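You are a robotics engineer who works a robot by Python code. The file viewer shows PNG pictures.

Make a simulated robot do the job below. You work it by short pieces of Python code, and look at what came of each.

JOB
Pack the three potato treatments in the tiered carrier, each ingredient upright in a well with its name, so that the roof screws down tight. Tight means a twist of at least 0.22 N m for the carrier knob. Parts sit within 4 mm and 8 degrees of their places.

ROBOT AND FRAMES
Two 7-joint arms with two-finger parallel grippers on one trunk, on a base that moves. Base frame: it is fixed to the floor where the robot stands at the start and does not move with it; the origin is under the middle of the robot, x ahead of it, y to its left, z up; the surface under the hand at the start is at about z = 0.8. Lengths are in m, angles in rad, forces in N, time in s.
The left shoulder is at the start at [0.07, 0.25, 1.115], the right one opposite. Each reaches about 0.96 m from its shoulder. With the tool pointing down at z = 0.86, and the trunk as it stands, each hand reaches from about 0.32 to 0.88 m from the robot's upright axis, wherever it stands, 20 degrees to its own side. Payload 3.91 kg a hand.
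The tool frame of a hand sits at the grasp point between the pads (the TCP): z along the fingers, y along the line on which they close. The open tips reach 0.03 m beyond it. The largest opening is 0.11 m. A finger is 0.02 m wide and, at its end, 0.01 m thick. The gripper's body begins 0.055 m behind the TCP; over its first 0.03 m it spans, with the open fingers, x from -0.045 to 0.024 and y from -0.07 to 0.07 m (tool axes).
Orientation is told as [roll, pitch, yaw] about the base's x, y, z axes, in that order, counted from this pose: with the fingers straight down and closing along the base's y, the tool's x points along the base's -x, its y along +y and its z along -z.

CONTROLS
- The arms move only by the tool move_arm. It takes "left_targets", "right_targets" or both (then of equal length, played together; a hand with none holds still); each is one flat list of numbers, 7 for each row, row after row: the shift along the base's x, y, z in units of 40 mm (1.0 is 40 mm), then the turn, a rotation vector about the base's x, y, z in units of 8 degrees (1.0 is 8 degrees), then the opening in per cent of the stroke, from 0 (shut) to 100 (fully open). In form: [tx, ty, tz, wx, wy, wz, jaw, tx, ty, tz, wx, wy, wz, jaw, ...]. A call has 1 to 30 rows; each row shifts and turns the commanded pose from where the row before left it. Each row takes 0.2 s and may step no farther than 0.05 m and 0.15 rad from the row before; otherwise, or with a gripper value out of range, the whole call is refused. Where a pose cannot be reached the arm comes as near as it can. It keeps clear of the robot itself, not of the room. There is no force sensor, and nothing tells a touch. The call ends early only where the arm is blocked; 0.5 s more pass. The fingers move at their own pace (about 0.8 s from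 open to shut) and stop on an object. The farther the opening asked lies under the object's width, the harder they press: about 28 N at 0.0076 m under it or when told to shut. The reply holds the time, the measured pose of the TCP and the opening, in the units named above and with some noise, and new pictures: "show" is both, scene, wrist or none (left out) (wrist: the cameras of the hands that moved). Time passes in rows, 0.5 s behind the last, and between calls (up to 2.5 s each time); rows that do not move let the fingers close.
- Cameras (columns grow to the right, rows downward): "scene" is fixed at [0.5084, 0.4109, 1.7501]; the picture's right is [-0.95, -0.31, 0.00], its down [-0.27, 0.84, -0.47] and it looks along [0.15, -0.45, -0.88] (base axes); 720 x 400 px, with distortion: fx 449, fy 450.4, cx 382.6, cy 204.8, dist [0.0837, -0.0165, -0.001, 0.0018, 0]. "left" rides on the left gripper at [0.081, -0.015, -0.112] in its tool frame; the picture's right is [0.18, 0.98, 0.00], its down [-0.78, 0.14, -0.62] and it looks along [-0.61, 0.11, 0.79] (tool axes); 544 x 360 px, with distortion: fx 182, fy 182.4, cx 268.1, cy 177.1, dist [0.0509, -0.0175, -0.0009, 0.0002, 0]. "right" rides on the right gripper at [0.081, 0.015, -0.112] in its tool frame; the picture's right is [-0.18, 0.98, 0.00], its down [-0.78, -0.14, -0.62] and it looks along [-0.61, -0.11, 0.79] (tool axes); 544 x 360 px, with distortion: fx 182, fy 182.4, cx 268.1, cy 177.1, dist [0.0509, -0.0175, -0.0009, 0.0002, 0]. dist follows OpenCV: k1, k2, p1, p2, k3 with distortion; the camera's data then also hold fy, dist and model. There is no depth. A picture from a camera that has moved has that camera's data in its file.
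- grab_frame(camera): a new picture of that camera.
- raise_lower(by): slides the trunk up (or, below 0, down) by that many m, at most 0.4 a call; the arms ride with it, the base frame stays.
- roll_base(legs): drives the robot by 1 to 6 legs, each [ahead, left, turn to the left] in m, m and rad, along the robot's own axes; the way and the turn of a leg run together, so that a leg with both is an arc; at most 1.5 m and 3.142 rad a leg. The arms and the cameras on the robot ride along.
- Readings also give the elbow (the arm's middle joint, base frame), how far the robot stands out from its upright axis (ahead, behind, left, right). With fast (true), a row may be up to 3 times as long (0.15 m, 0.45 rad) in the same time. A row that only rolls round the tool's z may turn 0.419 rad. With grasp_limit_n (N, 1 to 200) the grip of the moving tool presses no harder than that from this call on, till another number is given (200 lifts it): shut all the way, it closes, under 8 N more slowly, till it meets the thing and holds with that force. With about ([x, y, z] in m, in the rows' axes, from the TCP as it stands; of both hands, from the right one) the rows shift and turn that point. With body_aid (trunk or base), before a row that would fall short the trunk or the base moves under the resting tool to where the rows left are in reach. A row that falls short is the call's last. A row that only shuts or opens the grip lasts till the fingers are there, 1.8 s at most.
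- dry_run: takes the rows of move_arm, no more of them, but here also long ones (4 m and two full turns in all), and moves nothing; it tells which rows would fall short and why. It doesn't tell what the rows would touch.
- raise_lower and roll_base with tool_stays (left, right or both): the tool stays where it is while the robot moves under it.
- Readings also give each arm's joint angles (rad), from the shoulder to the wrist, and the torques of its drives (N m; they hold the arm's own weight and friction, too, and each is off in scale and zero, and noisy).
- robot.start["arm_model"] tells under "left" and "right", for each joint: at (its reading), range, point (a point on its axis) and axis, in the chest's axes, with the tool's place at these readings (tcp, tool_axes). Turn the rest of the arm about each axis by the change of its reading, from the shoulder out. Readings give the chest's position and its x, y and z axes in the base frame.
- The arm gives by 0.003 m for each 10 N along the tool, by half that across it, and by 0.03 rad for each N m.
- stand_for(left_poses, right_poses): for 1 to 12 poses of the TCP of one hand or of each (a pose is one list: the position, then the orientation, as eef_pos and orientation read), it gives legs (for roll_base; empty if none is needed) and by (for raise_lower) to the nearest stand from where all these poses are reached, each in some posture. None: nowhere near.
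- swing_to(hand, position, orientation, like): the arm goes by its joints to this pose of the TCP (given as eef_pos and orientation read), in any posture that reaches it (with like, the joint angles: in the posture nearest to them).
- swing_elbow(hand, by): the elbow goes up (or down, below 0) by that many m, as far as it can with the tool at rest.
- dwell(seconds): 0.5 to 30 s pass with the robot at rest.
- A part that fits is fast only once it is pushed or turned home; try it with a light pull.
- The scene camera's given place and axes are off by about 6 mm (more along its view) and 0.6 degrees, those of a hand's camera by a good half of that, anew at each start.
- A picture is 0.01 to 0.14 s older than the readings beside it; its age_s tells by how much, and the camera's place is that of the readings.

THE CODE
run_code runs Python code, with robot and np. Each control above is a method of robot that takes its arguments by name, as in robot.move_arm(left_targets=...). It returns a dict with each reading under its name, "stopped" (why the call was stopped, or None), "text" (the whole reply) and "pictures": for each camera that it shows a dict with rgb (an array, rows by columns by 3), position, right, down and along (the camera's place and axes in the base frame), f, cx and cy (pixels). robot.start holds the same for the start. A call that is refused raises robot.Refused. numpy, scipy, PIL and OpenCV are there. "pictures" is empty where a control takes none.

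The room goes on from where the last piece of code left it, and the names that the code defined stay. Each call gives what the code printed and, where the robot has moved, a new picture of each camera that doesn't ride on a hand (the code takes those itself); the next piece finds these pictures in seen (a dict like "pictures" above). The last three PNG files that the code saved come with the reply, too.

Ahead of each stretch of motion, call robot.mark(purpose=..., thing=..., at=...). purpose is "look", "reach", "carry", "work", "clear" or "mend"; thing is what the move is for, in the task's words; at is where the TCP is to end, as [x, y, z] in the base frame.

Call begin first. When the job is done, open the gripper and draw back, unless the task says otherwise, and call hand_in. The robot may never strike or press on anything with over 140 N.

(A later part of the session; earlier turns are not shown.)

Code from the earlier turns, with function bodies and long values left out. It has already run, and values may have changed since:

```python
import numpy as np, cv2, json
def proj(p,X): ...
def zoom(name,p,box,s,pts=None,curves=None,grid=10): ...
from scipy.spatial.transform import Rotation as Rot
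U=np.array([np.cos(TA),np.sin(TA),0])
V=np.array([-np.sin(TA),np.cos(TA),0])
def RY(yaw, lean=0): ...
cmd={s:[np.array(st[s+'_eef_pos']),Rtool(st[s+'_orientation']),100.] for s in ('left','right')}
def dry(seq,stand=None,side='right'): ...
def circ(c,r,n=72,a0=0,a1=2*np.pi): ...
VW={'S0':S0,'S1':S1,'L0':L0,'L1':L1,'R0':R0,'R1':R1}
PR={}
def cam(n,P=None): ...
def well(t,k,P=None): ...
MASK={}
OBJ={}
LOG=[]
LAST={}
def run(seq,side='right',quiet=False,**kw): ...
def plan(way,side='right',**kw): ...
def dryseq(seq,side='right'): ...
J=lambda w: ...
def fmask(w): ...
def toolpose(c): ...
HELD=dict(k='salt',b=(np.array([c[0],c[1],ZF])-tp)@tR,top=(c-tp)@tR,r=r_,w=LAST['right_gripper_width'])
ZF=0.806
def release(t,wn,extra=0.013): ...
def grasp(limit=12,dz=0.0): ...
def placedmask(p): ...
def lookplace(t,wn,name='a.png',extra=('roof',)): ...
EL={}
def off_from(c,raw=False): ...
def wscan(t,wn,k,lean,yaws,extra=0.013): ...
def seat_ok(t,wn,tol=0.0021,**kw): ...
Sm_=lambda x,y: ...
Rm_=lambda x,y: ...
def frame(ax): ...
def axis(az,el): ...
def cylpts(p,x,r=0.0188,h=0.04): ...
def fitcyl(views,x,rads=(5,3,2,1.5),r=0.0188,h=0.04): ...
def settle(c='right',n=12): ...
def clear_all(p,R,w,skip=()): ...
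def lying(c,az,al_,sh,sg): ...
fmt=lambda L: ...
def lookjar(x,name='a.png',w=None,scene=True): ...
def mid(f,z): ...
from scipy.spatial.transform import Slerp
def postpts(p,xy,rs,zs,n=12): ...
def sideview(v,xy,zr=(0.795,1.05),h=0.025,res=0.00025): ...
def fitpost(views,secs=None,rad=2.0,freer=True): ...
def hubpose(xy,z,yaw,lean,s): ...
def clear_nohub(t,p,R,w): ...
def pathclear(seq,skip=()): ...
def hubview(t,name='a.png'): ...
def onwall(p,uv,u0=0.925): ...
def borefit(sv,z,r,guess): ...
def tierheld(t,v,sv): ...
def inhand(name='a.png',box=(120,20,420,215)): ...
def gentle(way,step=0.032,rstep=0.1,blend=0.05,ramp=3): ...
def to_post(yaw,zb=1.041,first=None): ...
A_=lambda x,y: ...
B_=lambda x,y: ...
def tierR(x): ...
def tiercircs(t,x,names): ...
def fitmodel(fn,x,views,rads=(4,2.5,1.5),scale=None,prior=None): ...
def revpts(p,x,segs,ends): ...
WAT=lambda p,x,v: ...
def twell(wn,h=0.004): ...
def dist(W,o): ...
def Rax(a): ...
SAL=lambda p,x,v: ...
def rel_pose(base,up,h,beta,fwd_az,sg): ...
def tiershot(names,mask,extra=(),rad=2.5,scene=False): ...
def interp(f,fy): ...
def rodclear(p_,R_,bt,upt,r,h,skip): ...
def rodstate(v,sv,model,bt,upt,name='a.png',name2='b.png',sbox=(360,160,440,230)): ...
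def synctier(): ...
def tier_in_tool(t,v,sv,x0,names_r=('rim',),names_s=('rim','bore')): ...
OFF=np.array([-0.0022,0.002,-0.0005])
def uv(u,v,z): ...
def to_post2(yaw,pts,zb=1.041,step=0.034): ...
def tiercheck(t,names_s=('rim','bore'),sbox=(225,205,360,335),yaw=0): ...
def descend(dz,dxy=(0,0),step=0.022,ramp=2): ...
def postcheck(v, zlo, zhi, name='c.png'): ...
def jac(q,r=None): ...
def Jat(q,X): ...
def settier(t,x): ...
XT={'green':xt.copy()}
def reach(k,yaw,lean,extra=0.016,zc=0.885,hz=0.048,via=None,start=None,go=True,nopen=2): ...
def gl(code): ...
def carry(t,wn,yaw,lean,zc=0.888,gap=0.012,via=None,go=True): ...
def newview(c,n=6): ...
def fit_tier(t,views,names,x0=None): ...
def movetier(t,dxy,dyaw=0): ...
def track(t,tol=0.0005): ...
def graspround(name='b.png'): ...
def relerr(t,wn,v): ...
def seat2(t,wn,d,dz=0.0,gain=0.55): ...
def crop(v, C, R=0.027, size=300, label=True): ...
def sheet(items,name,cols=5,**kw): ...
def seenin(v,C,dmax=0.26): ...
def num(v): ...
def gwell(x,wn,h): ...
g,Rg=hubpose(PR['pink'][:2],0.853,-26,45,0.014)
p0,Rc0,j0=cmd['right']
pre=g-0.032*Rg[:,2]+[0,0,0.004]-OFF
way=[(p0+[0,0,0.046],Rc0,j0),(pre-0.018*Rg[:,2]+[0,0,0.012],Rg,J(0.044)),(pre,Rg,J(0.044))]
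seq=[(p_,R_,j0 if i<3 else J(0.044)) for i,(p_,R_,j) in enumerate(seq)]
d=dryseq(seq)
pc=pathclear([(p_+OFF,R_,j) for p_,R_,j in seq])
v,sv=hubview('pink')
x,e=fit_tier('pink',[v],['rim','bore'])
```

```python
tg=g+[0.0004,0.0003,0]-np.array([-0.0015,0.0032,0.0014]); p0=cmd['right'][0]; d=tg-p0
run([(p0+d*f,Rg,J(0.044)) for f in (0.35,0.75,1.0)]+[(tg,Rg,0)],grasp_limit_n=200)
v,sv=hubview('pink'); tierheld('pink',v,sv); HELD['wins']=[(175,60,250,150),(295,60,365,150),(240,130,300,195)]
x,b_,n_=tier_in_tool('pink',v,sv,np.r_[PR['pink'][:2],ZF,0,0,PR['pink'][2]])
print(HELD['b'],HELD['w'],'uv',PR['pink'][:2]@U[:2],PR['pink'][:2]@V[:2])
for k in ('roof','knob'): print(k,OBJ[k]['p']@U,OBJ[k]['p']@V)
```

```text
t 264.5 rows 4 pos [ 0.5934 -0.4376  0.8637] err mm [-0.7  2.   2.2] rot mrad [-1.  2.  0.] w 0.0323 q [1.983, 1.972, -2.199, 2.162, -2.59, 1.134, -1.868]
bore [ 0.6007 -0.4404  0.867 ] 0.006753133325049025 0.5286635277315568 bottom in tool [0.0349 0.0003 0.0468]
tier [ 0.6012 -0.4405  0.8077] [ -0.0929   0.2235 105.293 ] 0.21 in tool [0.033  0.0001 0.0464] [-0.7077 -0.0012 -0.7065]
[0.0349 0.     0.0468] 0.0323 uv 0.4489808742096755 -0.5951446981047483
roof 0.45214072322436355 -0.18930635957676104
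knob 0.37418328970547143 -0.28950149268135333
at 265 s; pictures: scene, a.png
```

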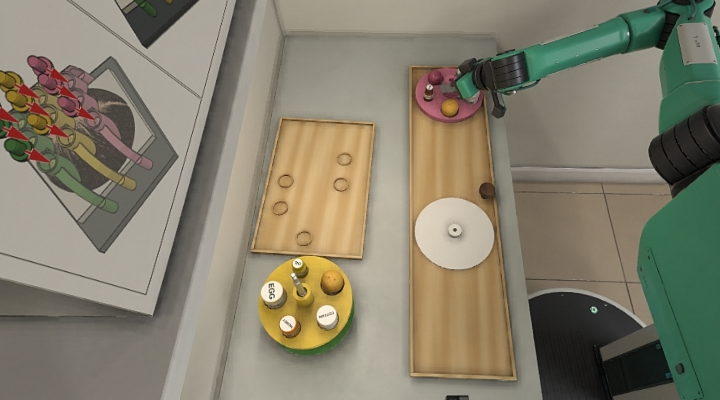

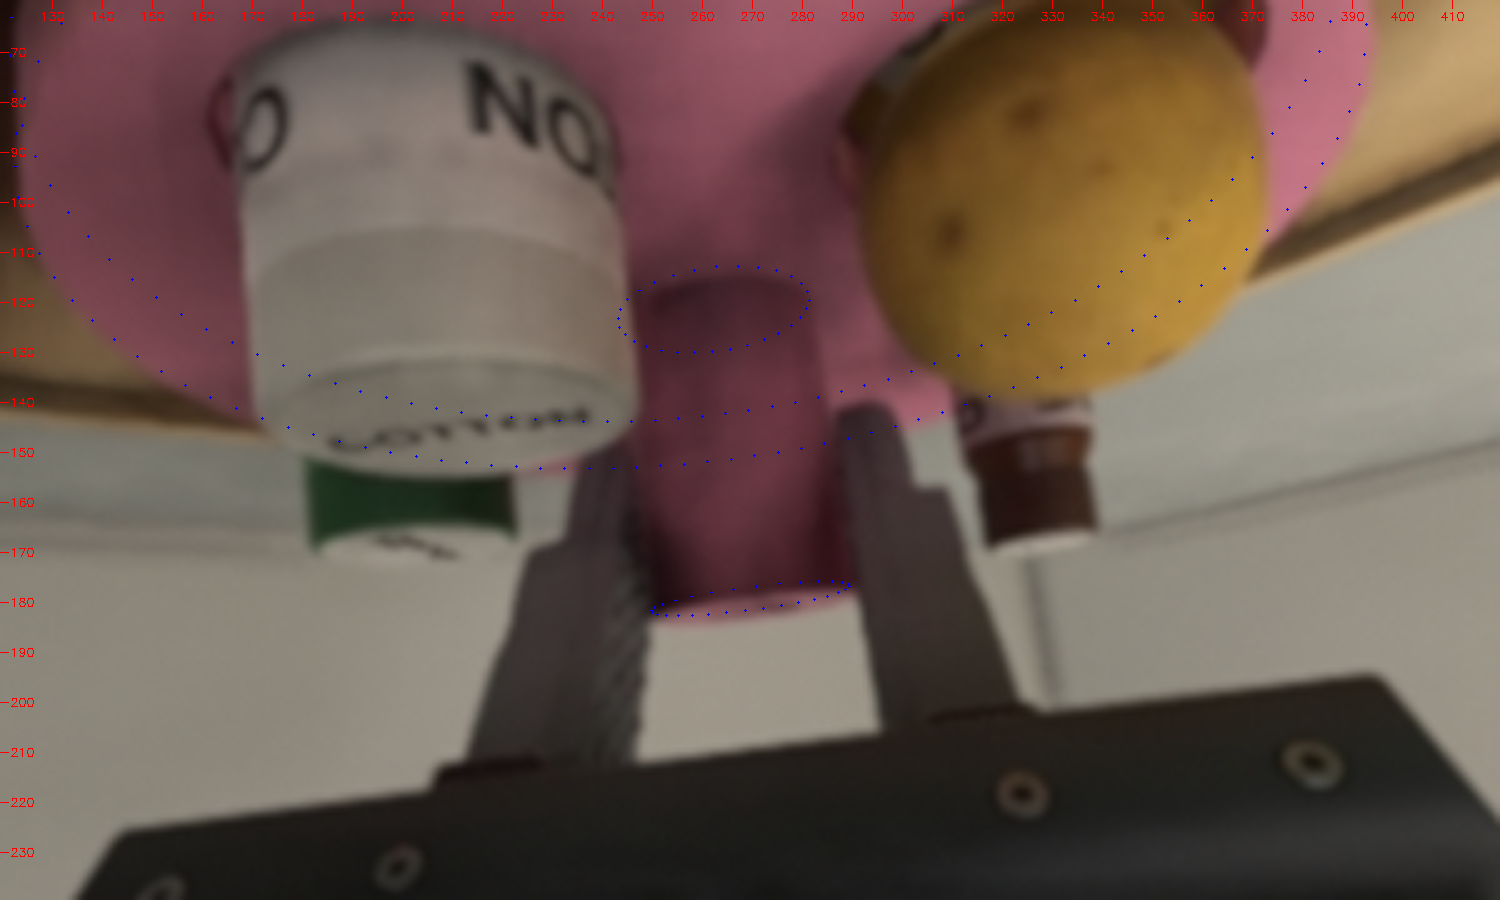

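```python
HELD['b']=np.array([0.033,0,0.0464])
seq=to_post2(25,[(uv(0.455,-0.589,0.843),0.02),(uv(0.66,-0.27,0.85),0.6),(uv(0.715,-0.135,1.064),0.9)],step=0.036)
robot.mark(purpose='carry',thing='pink tier',at=[0.718,0.213,0.995])
run(seq)
assert LAST['right_gripper_width']>0.03
v,sv,Bc,Bsn=tiercheck('pink',sbox=(215,195,360,335))
```

```text
25 every row is in reach [(206, 'knob'), (203, 'knob'), (185, 'knob'), (164, 'knob'), (146, 'roof'), (121, 'roof'), (100, 'roof'), (81, 'roof'), (68, 'roof'), (59, 'roof'), (54, 'roof'), (56, 'roof'), (69, 'roof'), (79, 'tier_y'), (68, 'tier_y'), (73, 'tier_y'), (71, 'oil'), (82, 'oil'), (63, 'post'), (40, 'post'), (26, 'post'), (21, 'post'), (16, 'post'), (14, 'post'), (16, 'post')] [146, 150, 138, 116, 97, 82, 74, 73, 77, 82, 82, 84, 98, 123, 136, 136, 140, 143, 131, 109, 82, 56, 44, 42, 42]
t 270.7 rows 25 pos [0.7162 0.2142 1.1006] err mm [-4.7  2.2  3. ] rot mrad [-0. -4. -2.] w 0.0323 q [1.976, 0.457, -1.819, 1.599, -1.941, 1.124, -1.948]
shift in hand px [(0, 0, 0.75), (0, 0, 0.92), (0, 0, 0.96)]
bottom-post: cam [-0.0013 -0.0001  1.045 ] reading [-0.0022  0.0001  1.0445] scene [-0.0016 -0.0008  1.0448] 0.15
at 271 s; pictures: scene, a.png, b.png
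```

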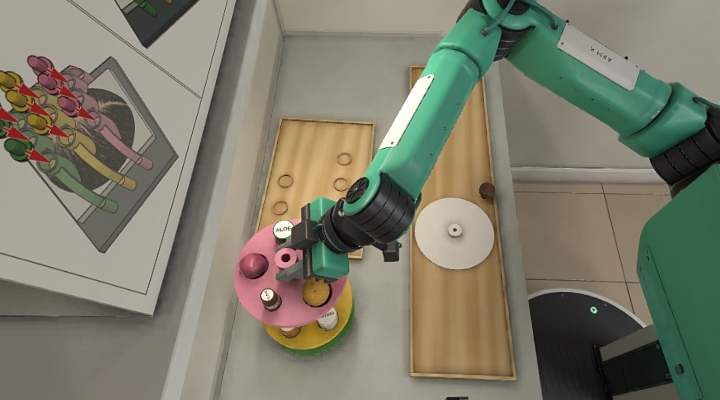

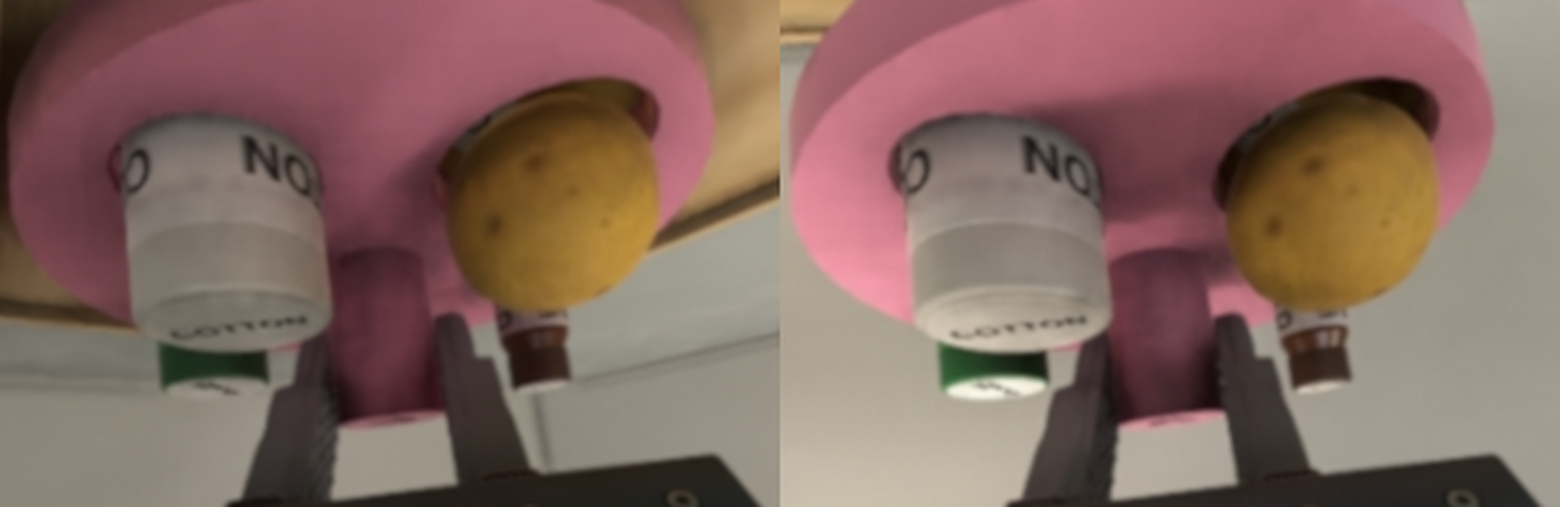

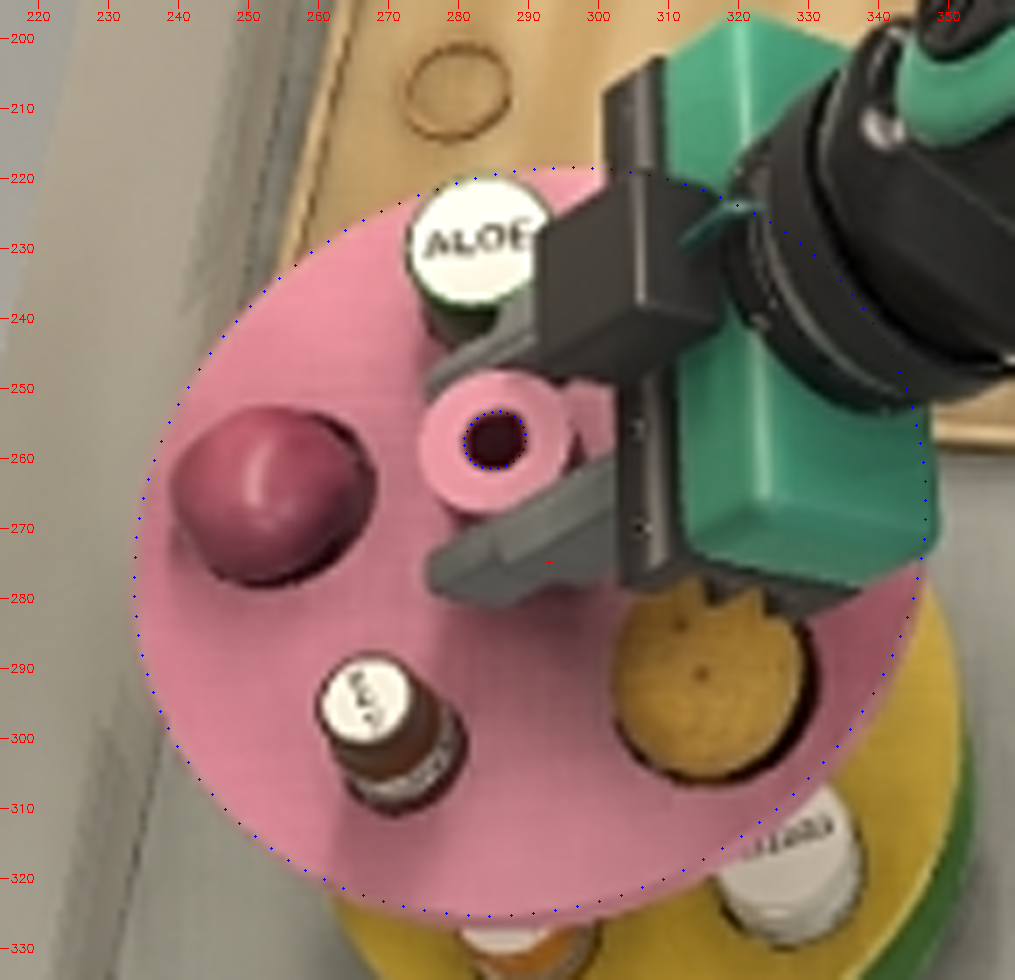

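```python
descend(1.004-1.0448+0.002,dxy=(0.0014,0.0),step=0.014)
v,sv,Bc,Bsn=tiercheck('pink',sbox=(225,205,360,340)); print(LAST['right_joint torques'])
```

```text
t 272.1 rows 5 pos [0.7175 0.213  1.0599] err mm [-4.8  1.   1.1] rot mrad [ 1. -5. -2.] w 0.0323 q [1.932, 0.459, -1.859, 1.621, -2.007, 1.084, -1.887]
shift in hand px [(0, 0, 0.78), (0, 0, 0.93), (0, 0, 0.96)]
bottom-post: cam [-0.0022  0.0009  1.0032] reading [-0.0009 -0.001   1.0038] scene [-0.0021  0.0006  1.0082] 0.27
[27.22, -2.89, 7.65, -3.21, -1.1, -0.46, 0.28]
at 272 s; pictures: scene, a.png, b.png
```

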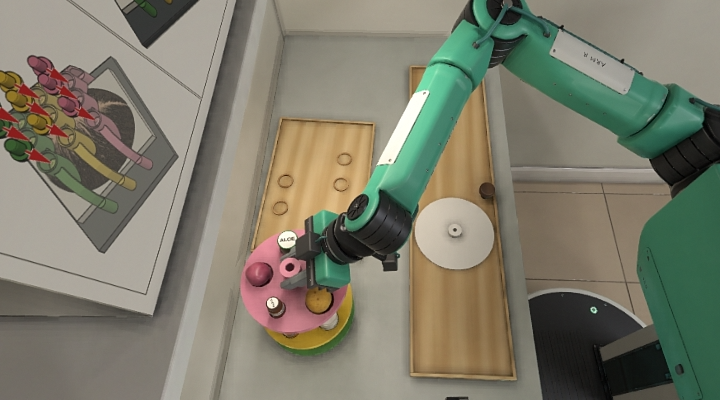

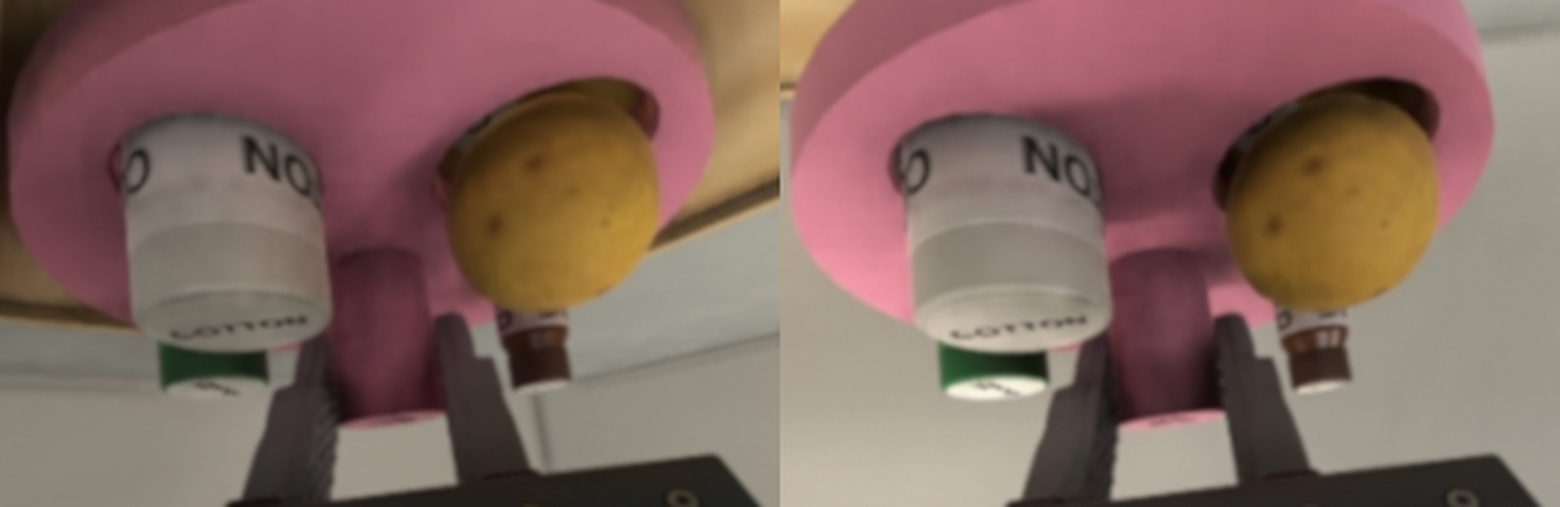

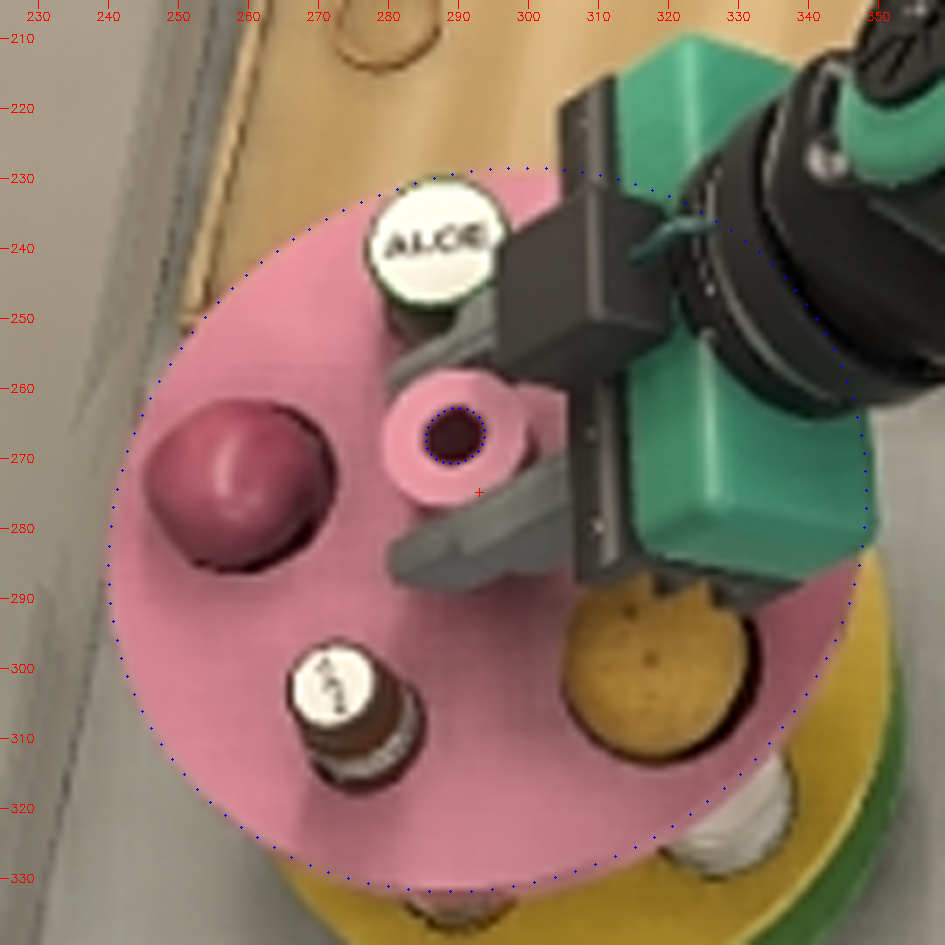

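```python
descend(0.9375-1.0035,dxy=(0.0009,0.0003),step=0.018,ramp=3)
print(LAST['right_joint torques'])
v,sv,Bc,Bsn=tiercheck('pink',names_s=('bore',),sbox=(235,220,360,350))
```

```text
t 273.7 rows 7 pos [0.719  0.2137 0.9952] err mm [-4.2  1.4  2.4] rot mrad [ 0. -4. -2.] w 0.0323 q [1.84, 0.454, -1.899, 1.632, -2.128, 1.035, -1.808]
[25.91, -2.81, 7.35, -3.43, -0.97, -0.39, 0.12]
shift in hand px [(0, 1, 0.85), (0, 0, 0.93), (0, 0, 0.88)]
bottom-post: cam [0.0008 0.0008 0.9396] reading [ 0.0006 -0.0003  0.9391] scene [0.0005 0.0004 0.9394] 0.15
at 274 s; pictures: scene, a.png, b.png
```

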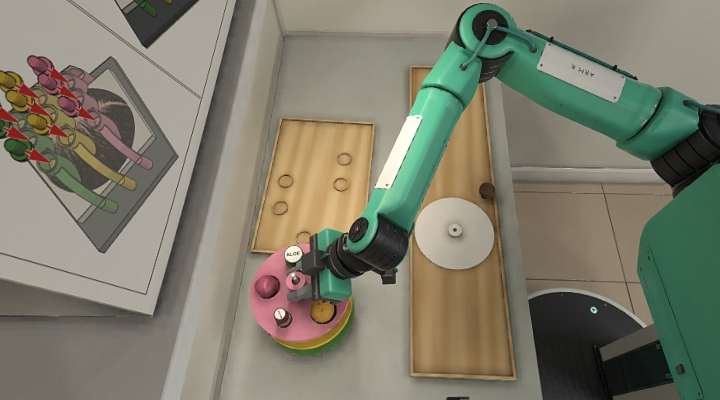

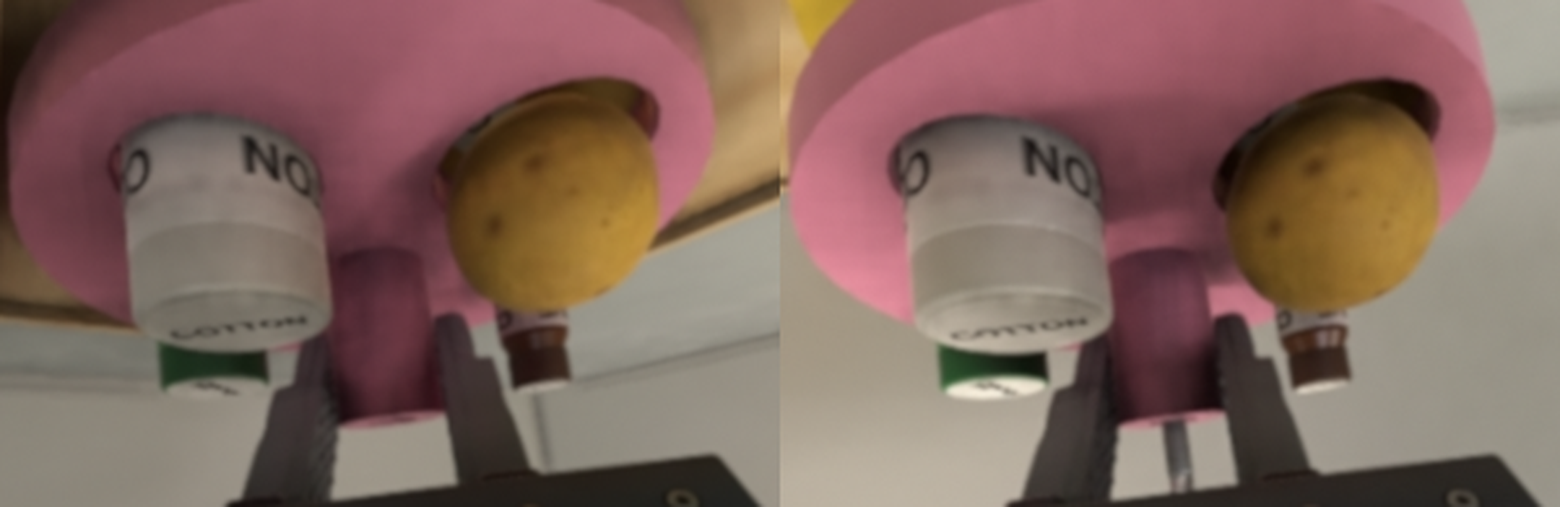

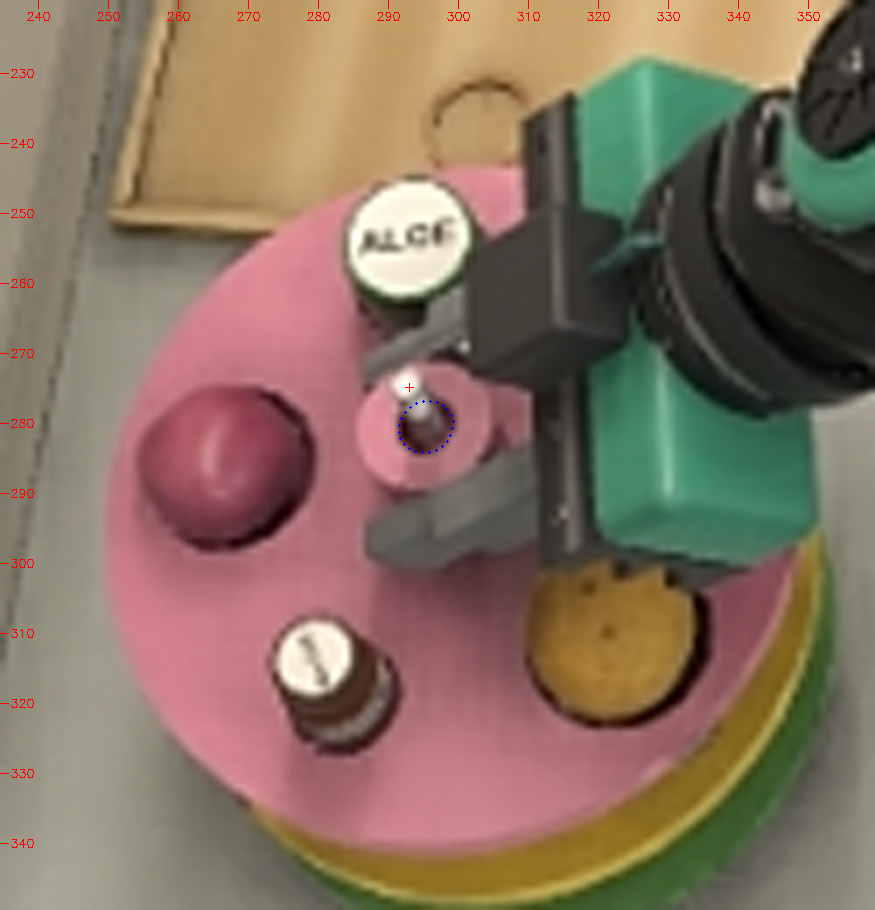

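```python
p0,Rc0,_=cmd['right']
robot.mark(purpose='clear',thing='pink tier',at=[0.719,0.214,0.995])
run([(p0+[0,0,0.0005],Rc0,J(0.044))])
p=inhand()
x=np.r_[PR['post'],0.939,0,0,PR['pink'][2]+np.radians(51)]; XT['pink']=x.copy(); settier('pink',x)
RV=sorted([k for k in VW if k[0]=='R'],key=num)
C=np.r_[PR['roof'][:2],0.815]; L1=[(v,C) for v in RV if seenin(v,C,0.24)]; print([v for v,_ in L1]); sheet(L1[-10:],'b.png',R=0.028)
C=np.r_[PR['knob'][:2],0.822]; L2=[(v,C) for v in RV if seenin(v,C,0.26)]; print([v for v,_ in L2]); sheet(L2[:10],'c.png',R=0.032)
```

```text
t 274.4 rows 1 pos [0.7191 0.2147 0.9932] err mm [-4.1  2.4 -0.1] rot mrad [-1. -4. -2.] w 0.0442 q [1.838, 0.452, -1.899, 1.63, -2.128, 1.035, -1.808]
shift in hand px [(-1, 2, 0.85), (1, 0, 0.92), (-9, 2, 0.6)]
['R20', 'R21', 'R40', 'R41', 'R43']
['R4', 'R5', 'R12', 'R13', 'R24', 'R25', 'R26', 'R27', 'R29', 'R39']
at 274 s; pictures: scene, a.png, b.png, c.png
```

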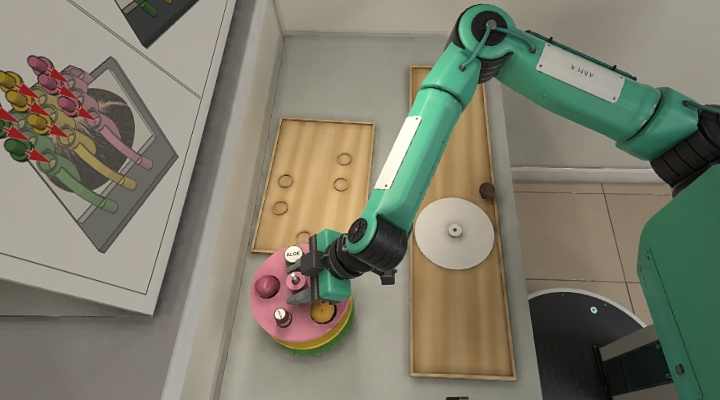

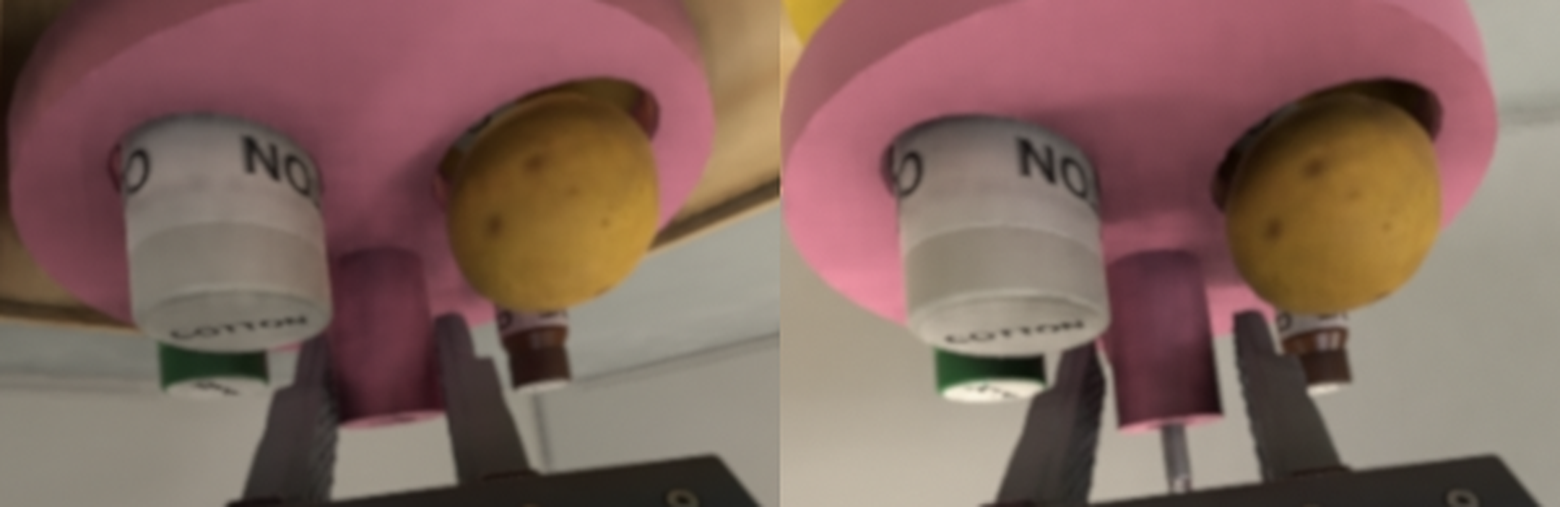

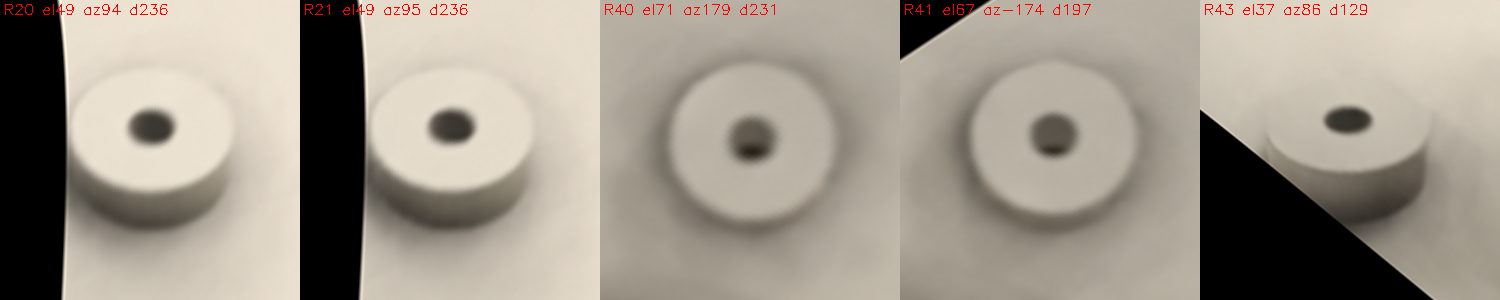

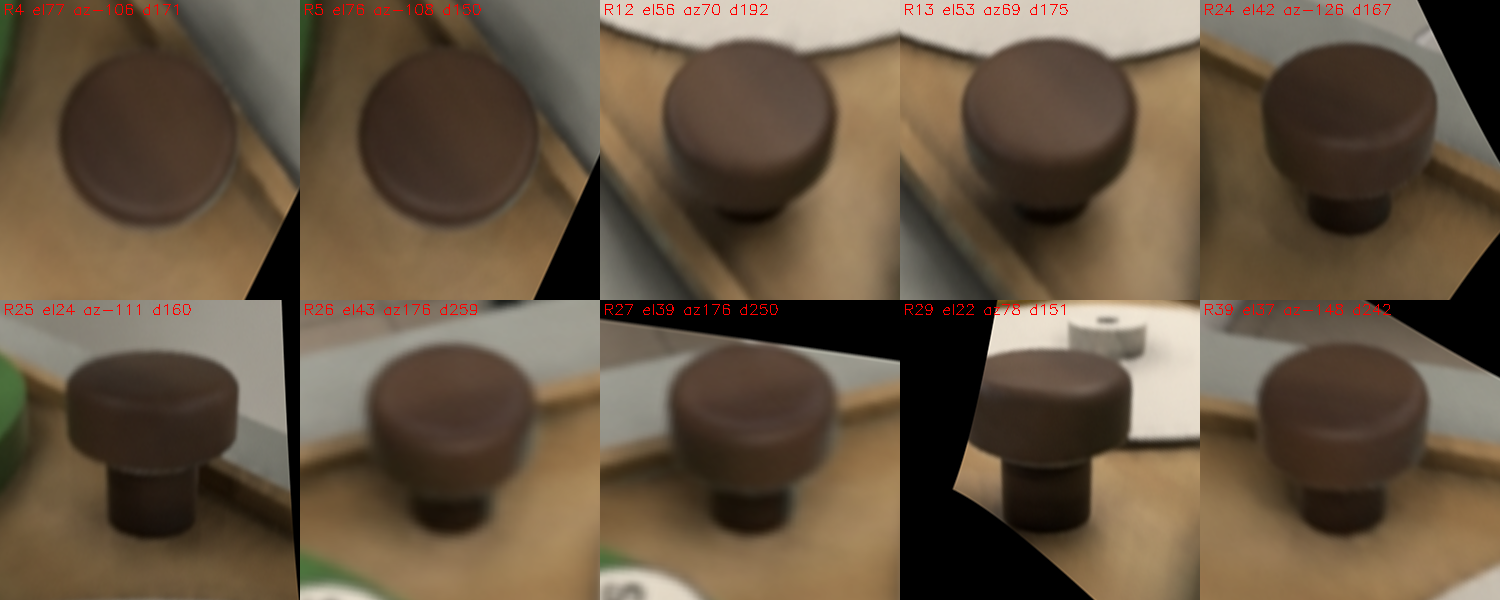

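```python
p0,Rc0,j0=cmd['right']; Rr=RY(15,0); g=np.r_[PR['roof'][:2],0.8412]; j=J(0.046)
hov=g+[0,0,0.03]-OFF; sl=Slerp([0,1],Rot.from_matrix([Rc0,Rr]))
way=[(p0-0.06*Rc0[:,2],Rc0,j0),(np.array([0.60,0.115,1.02]),sl(0.35).as_matrix(),j),(hov+[0.01,0.012,0.035],Rr,j),(hov,Rr,j)]
seq=plan(way,blend=0.04); d=dryseq(seq); pc=pathclear([(p_+OFF,R_,j_) for p_,R_,j_ in seq]); print(len(seq),d,pc)
assert d.startswith('every') and min(c for _,c in pc)>=3
robot.mark(purpose='reach',thing='roof',at=[float(a) for a in g])
run(seq)
v=newview('right',4); MASK[v]=fmask(0.046); sv=newview('scene'); p=cam(v)
def roofcircs(x,names):
    R=Rot.from_rotvec([x[3],x[4],0]).as_matrix(); out=[]
    for n_ in names:
        c,r,n={'rim':([0,0,0],.09,120),'boss':([0,0,.012],.015,36),'hole':([0,0,.012],.0045,20)}[n_]
        a=np.linspace(0,2*np.pi,n,endpoint=False); out.append((circ(c,r,n)@R.T+x[:3],np.c_[-np.sin(a),np.cos(a),0*a]@R.T))
    return np.vstack([o[0] for o in out]),np.vstack([o[1] for o in out])
x0=np.r_[PR['roof'][:3],0,0]
xr,e=fitmodel(lambda p,x,v_:roofcircs(x,['rim','boss','hole']),x0,[v],rads=(3,2,1.5),prior=(x0,np.array([.003,.003,.002,.005,.005]))); print(xr-x0,e,off_from(p,True))
zoom('a.png',p,(140,30,400,225),5,curves=[proj(p,roofcircs(xr,['rim','boss','hole'])[0])])
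zoom('b.png',cam(sv),(235,220,365,360),7)
```

```text
12 every row is in reach [('tier_p', 5), ('pot1', 15), ('jarA', 18), ('jarA', 37), ('tier_p', 62), ('tier_p', 83), ('tier_p', 113), ('roof', 112), ('roof', 86), ('roof', 61), ('roof', 32), ('roof', 19)]
t 277.8 rows 12 pos [ 0.4891 -0.0493  0.873 ] err mm [-0.6  4.1  1.3] rot mrad [ 3. -1. -2.] w 0.0458 q [1.803, 1.005, -2.021, 2.26, -1.641, 1.292, -1.815]
[ 0.0001 -0.0001  0.0017 -0.0003 -0.0085] 0.11 [-0.0007  0.0042  0.0023]
at 278 s; pictures: scene, a.png, b.png
```

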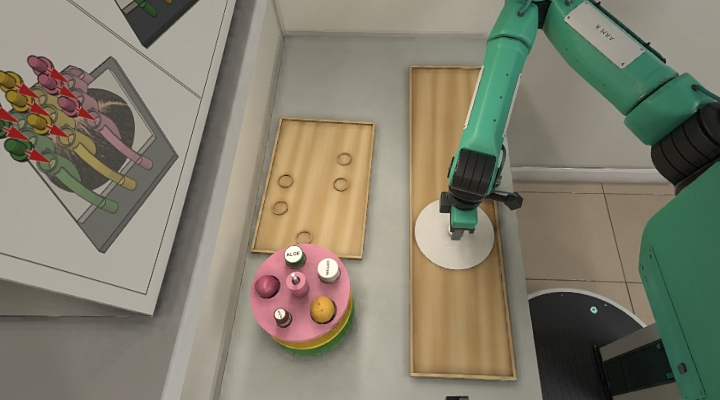

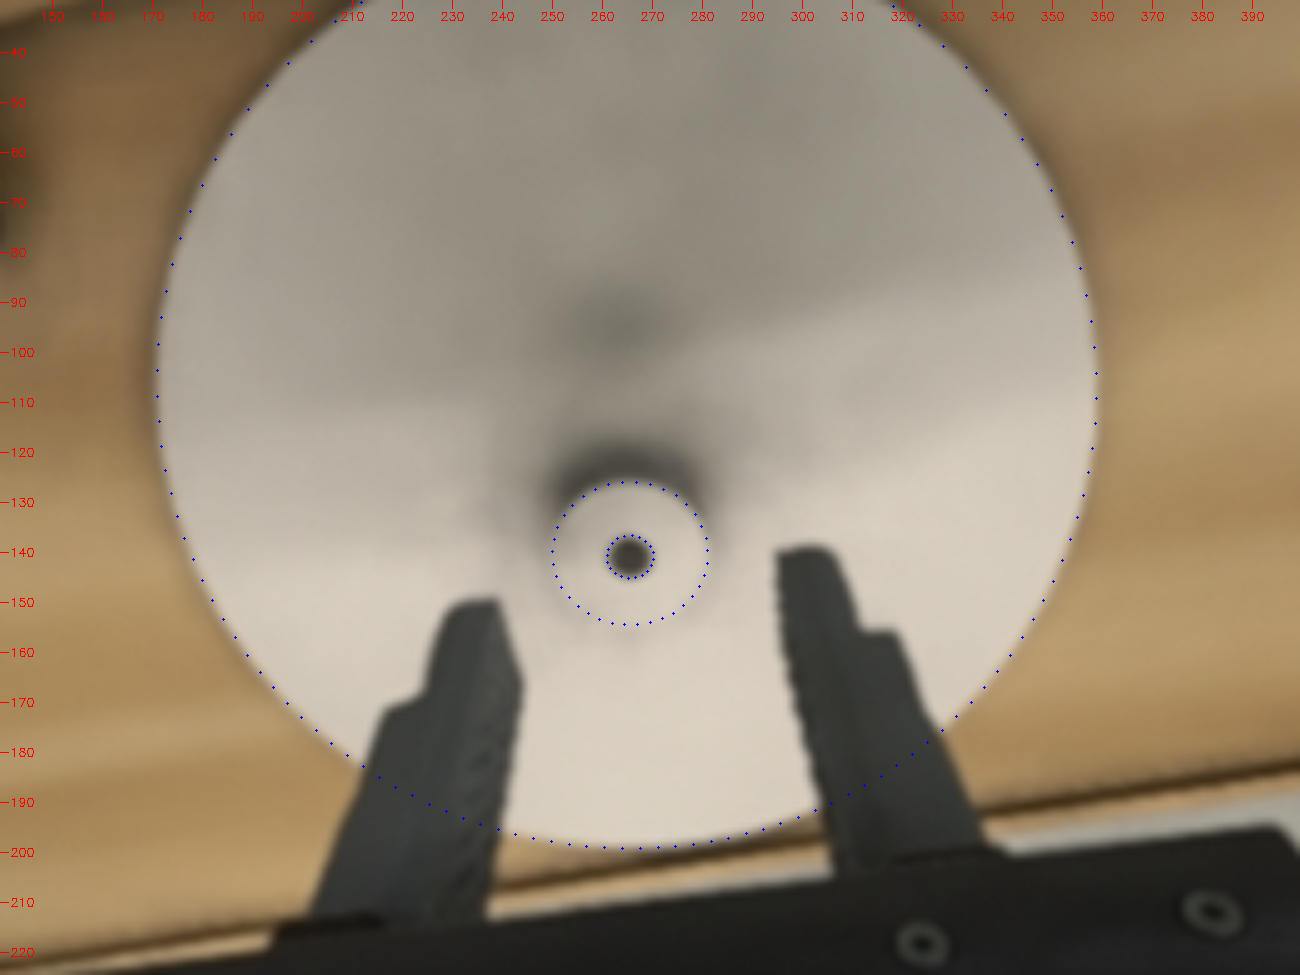

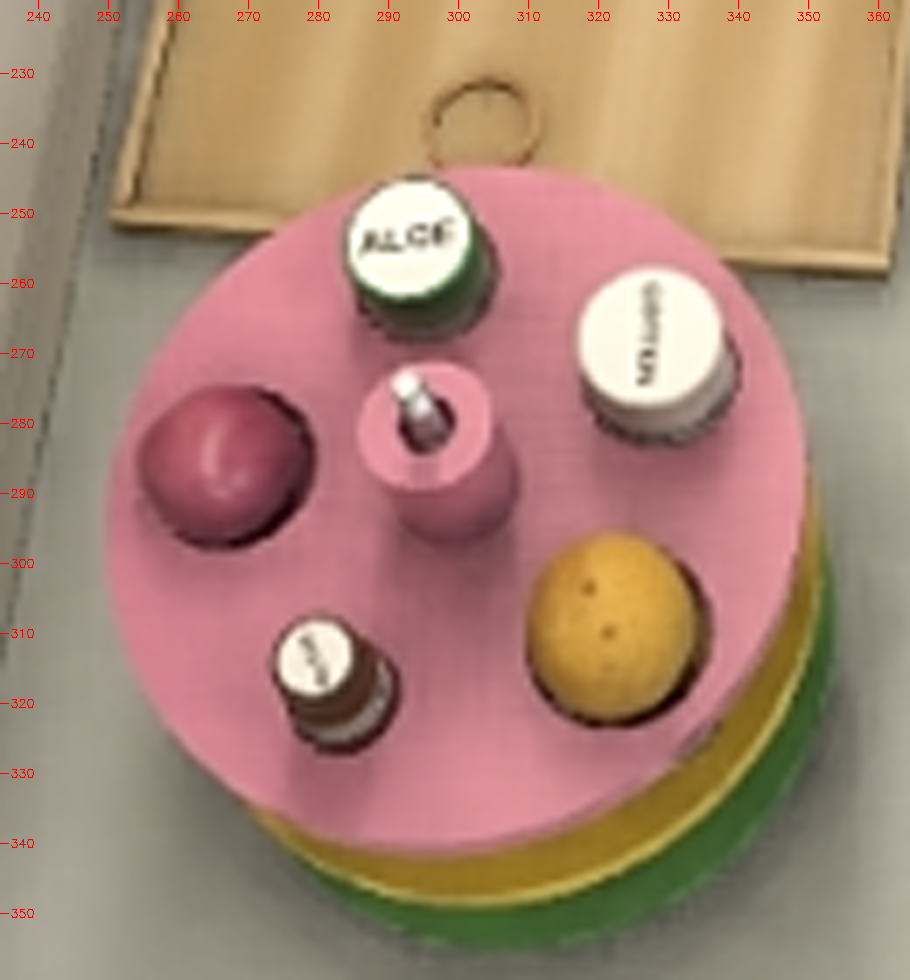

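```python
C=EL['onion'][:3]; L1=[(v_,C) for v_ in RV if num(v_)<=93 and seenin(v_,C,0.22)]; print([a for a,_ in L1])
L1=L1[:4]+L1[-5:]+[('S0',C)]
Cw=well('pink','onion'); Cw[2]=0.8275
L2=[('R95',Cw),('R99',Cw),('R100',Cw),('S107',Cw),(sv,OBJ['onion']['p']+[0,0,0.0175])]
sheet(L1+L2,'a.png',R=0.028)
```

```text
['R2', 'R3', 'R11', 'R14', 'R15', 'R19', 'R37', 'R58', 'R85', 'R87', 'R91', 'R93']
at 278 s; pictures: a.png
```

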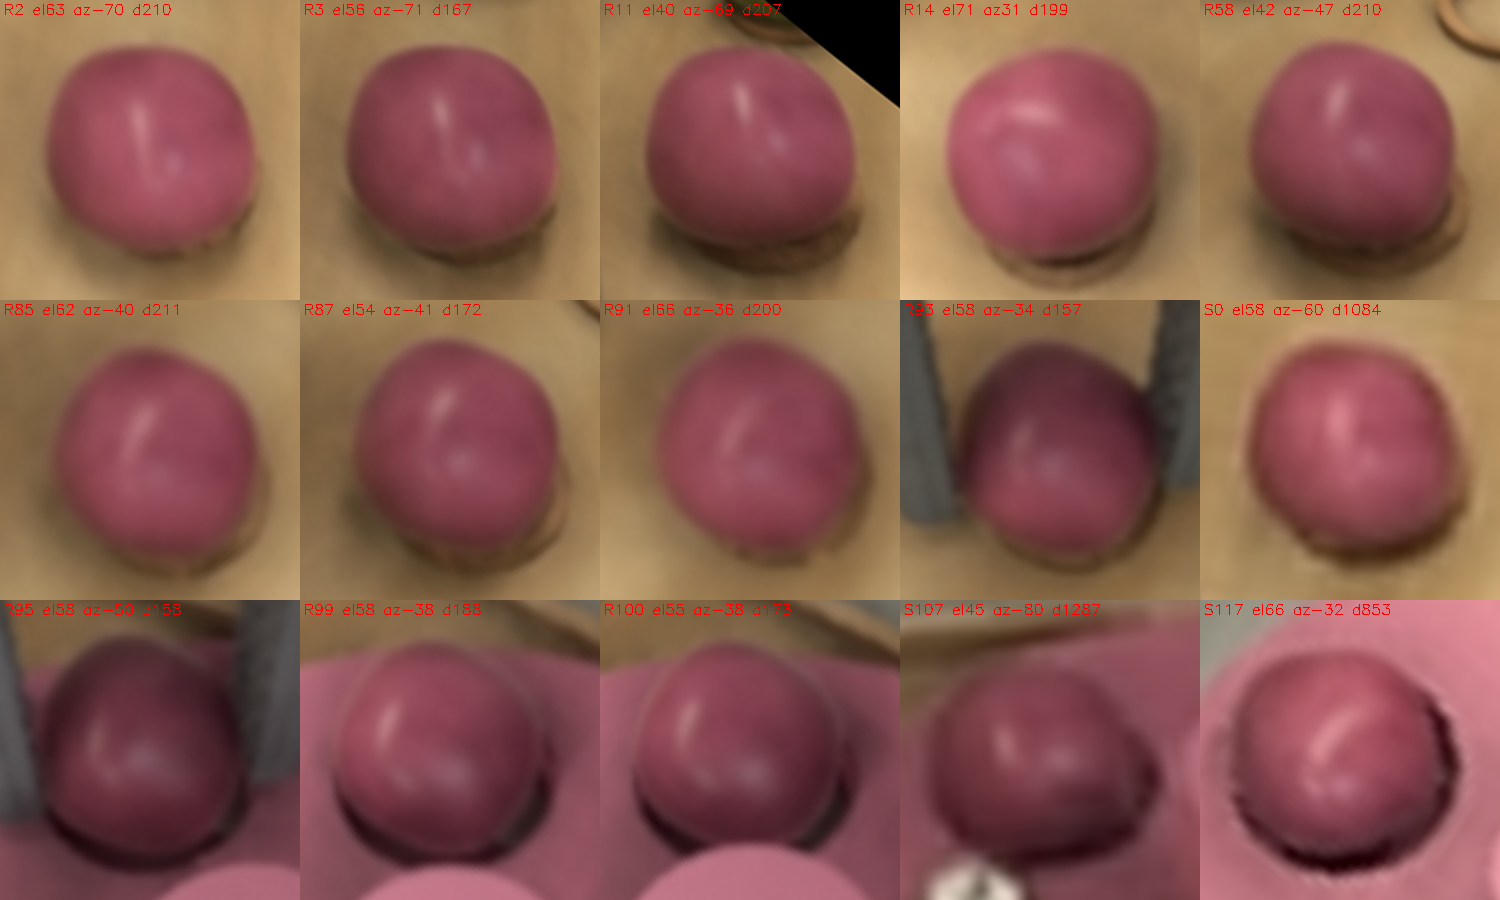

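```python
tg=g-np.array([-0.0014,0.0031,0.0012]); p0=cmd['right'][0]; d=tg-p0
run([(p0+d*[1,1,.35],Rr,j),(p0+d*[1,1,.78],Rr,j),(tg,Rr,j),(tg,Rr,0)],grasp_limit_n=200)
v=newview('right',4); MASK[v]=fmask(0.03); sv=newview('scene'); p=cam(v); tp,tR=toolpose(p)
xr,e=fitmodel(lambda p,x,v_:roofcircs(x,['rim','boss','hole']),x0,[v],rads=(3,2,1.5),prior=(x0,np.array([.003,.003,.002,.01,.01]))); print(xr-x0,e,off_from(p,True))
br=(xr[:3]-tp)@tR; nr=Rot.from_rotvec([xr[3],xr[4],0]).as_matrix()[:,2]@tR; print('roof top centre in tool',br,nr)
xs_,e=fitmodel(lambda p,x,v_:roofcircs(x,['rim']),x0,[sv],rads=(2.5,1.5),prior=(x0,np.array([.003,.003,.0001,.001,.001]))); print('scene',xs_-x0,e, 'from reading',LOG[-1][3]+LOG[-1][4]@br-x0[:3])
zoom('a.png',p,(140,30,400,225),5,curves=[proj(p,roofcircs(xr,['rim','boss','hole'])[0])])
HELD.clear(); HELD.update(k='roof',t='roof',b=br+[0,0,0.005],w=LAST['right_gripper_width'],ref=VW[v]['rgb'].copy(),wins=[(245,130,290,175),(150,60,190,120),(350,60,390,120)])
```

```text
t 279.5 rows 4 pos [ 0.4861 -0.0522  0.8404] err mm [-2.8  2.3  0.4] rot mrad [5. 1. 0.] w 0.0292 q [1.738, 1.004, -2.047, 2.251, -1.719, 1.25, -1.803]
[ 0.0009  0.0001  0.0004 -0.0011 -0.002 ] 0.11 [-0.0023  0.0026  0.0008]
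roof top centre in tool [-0.002  -0.      0.0307] [ 0.0022  0.0066 -1.    ]
scene [ 0.0002 -0.001   0.     -0.0001 -0.    ] 0.1 from reading [ 0.0005 -0.0002  0.    ]
at 280 s; pictures: scene, a.png
```

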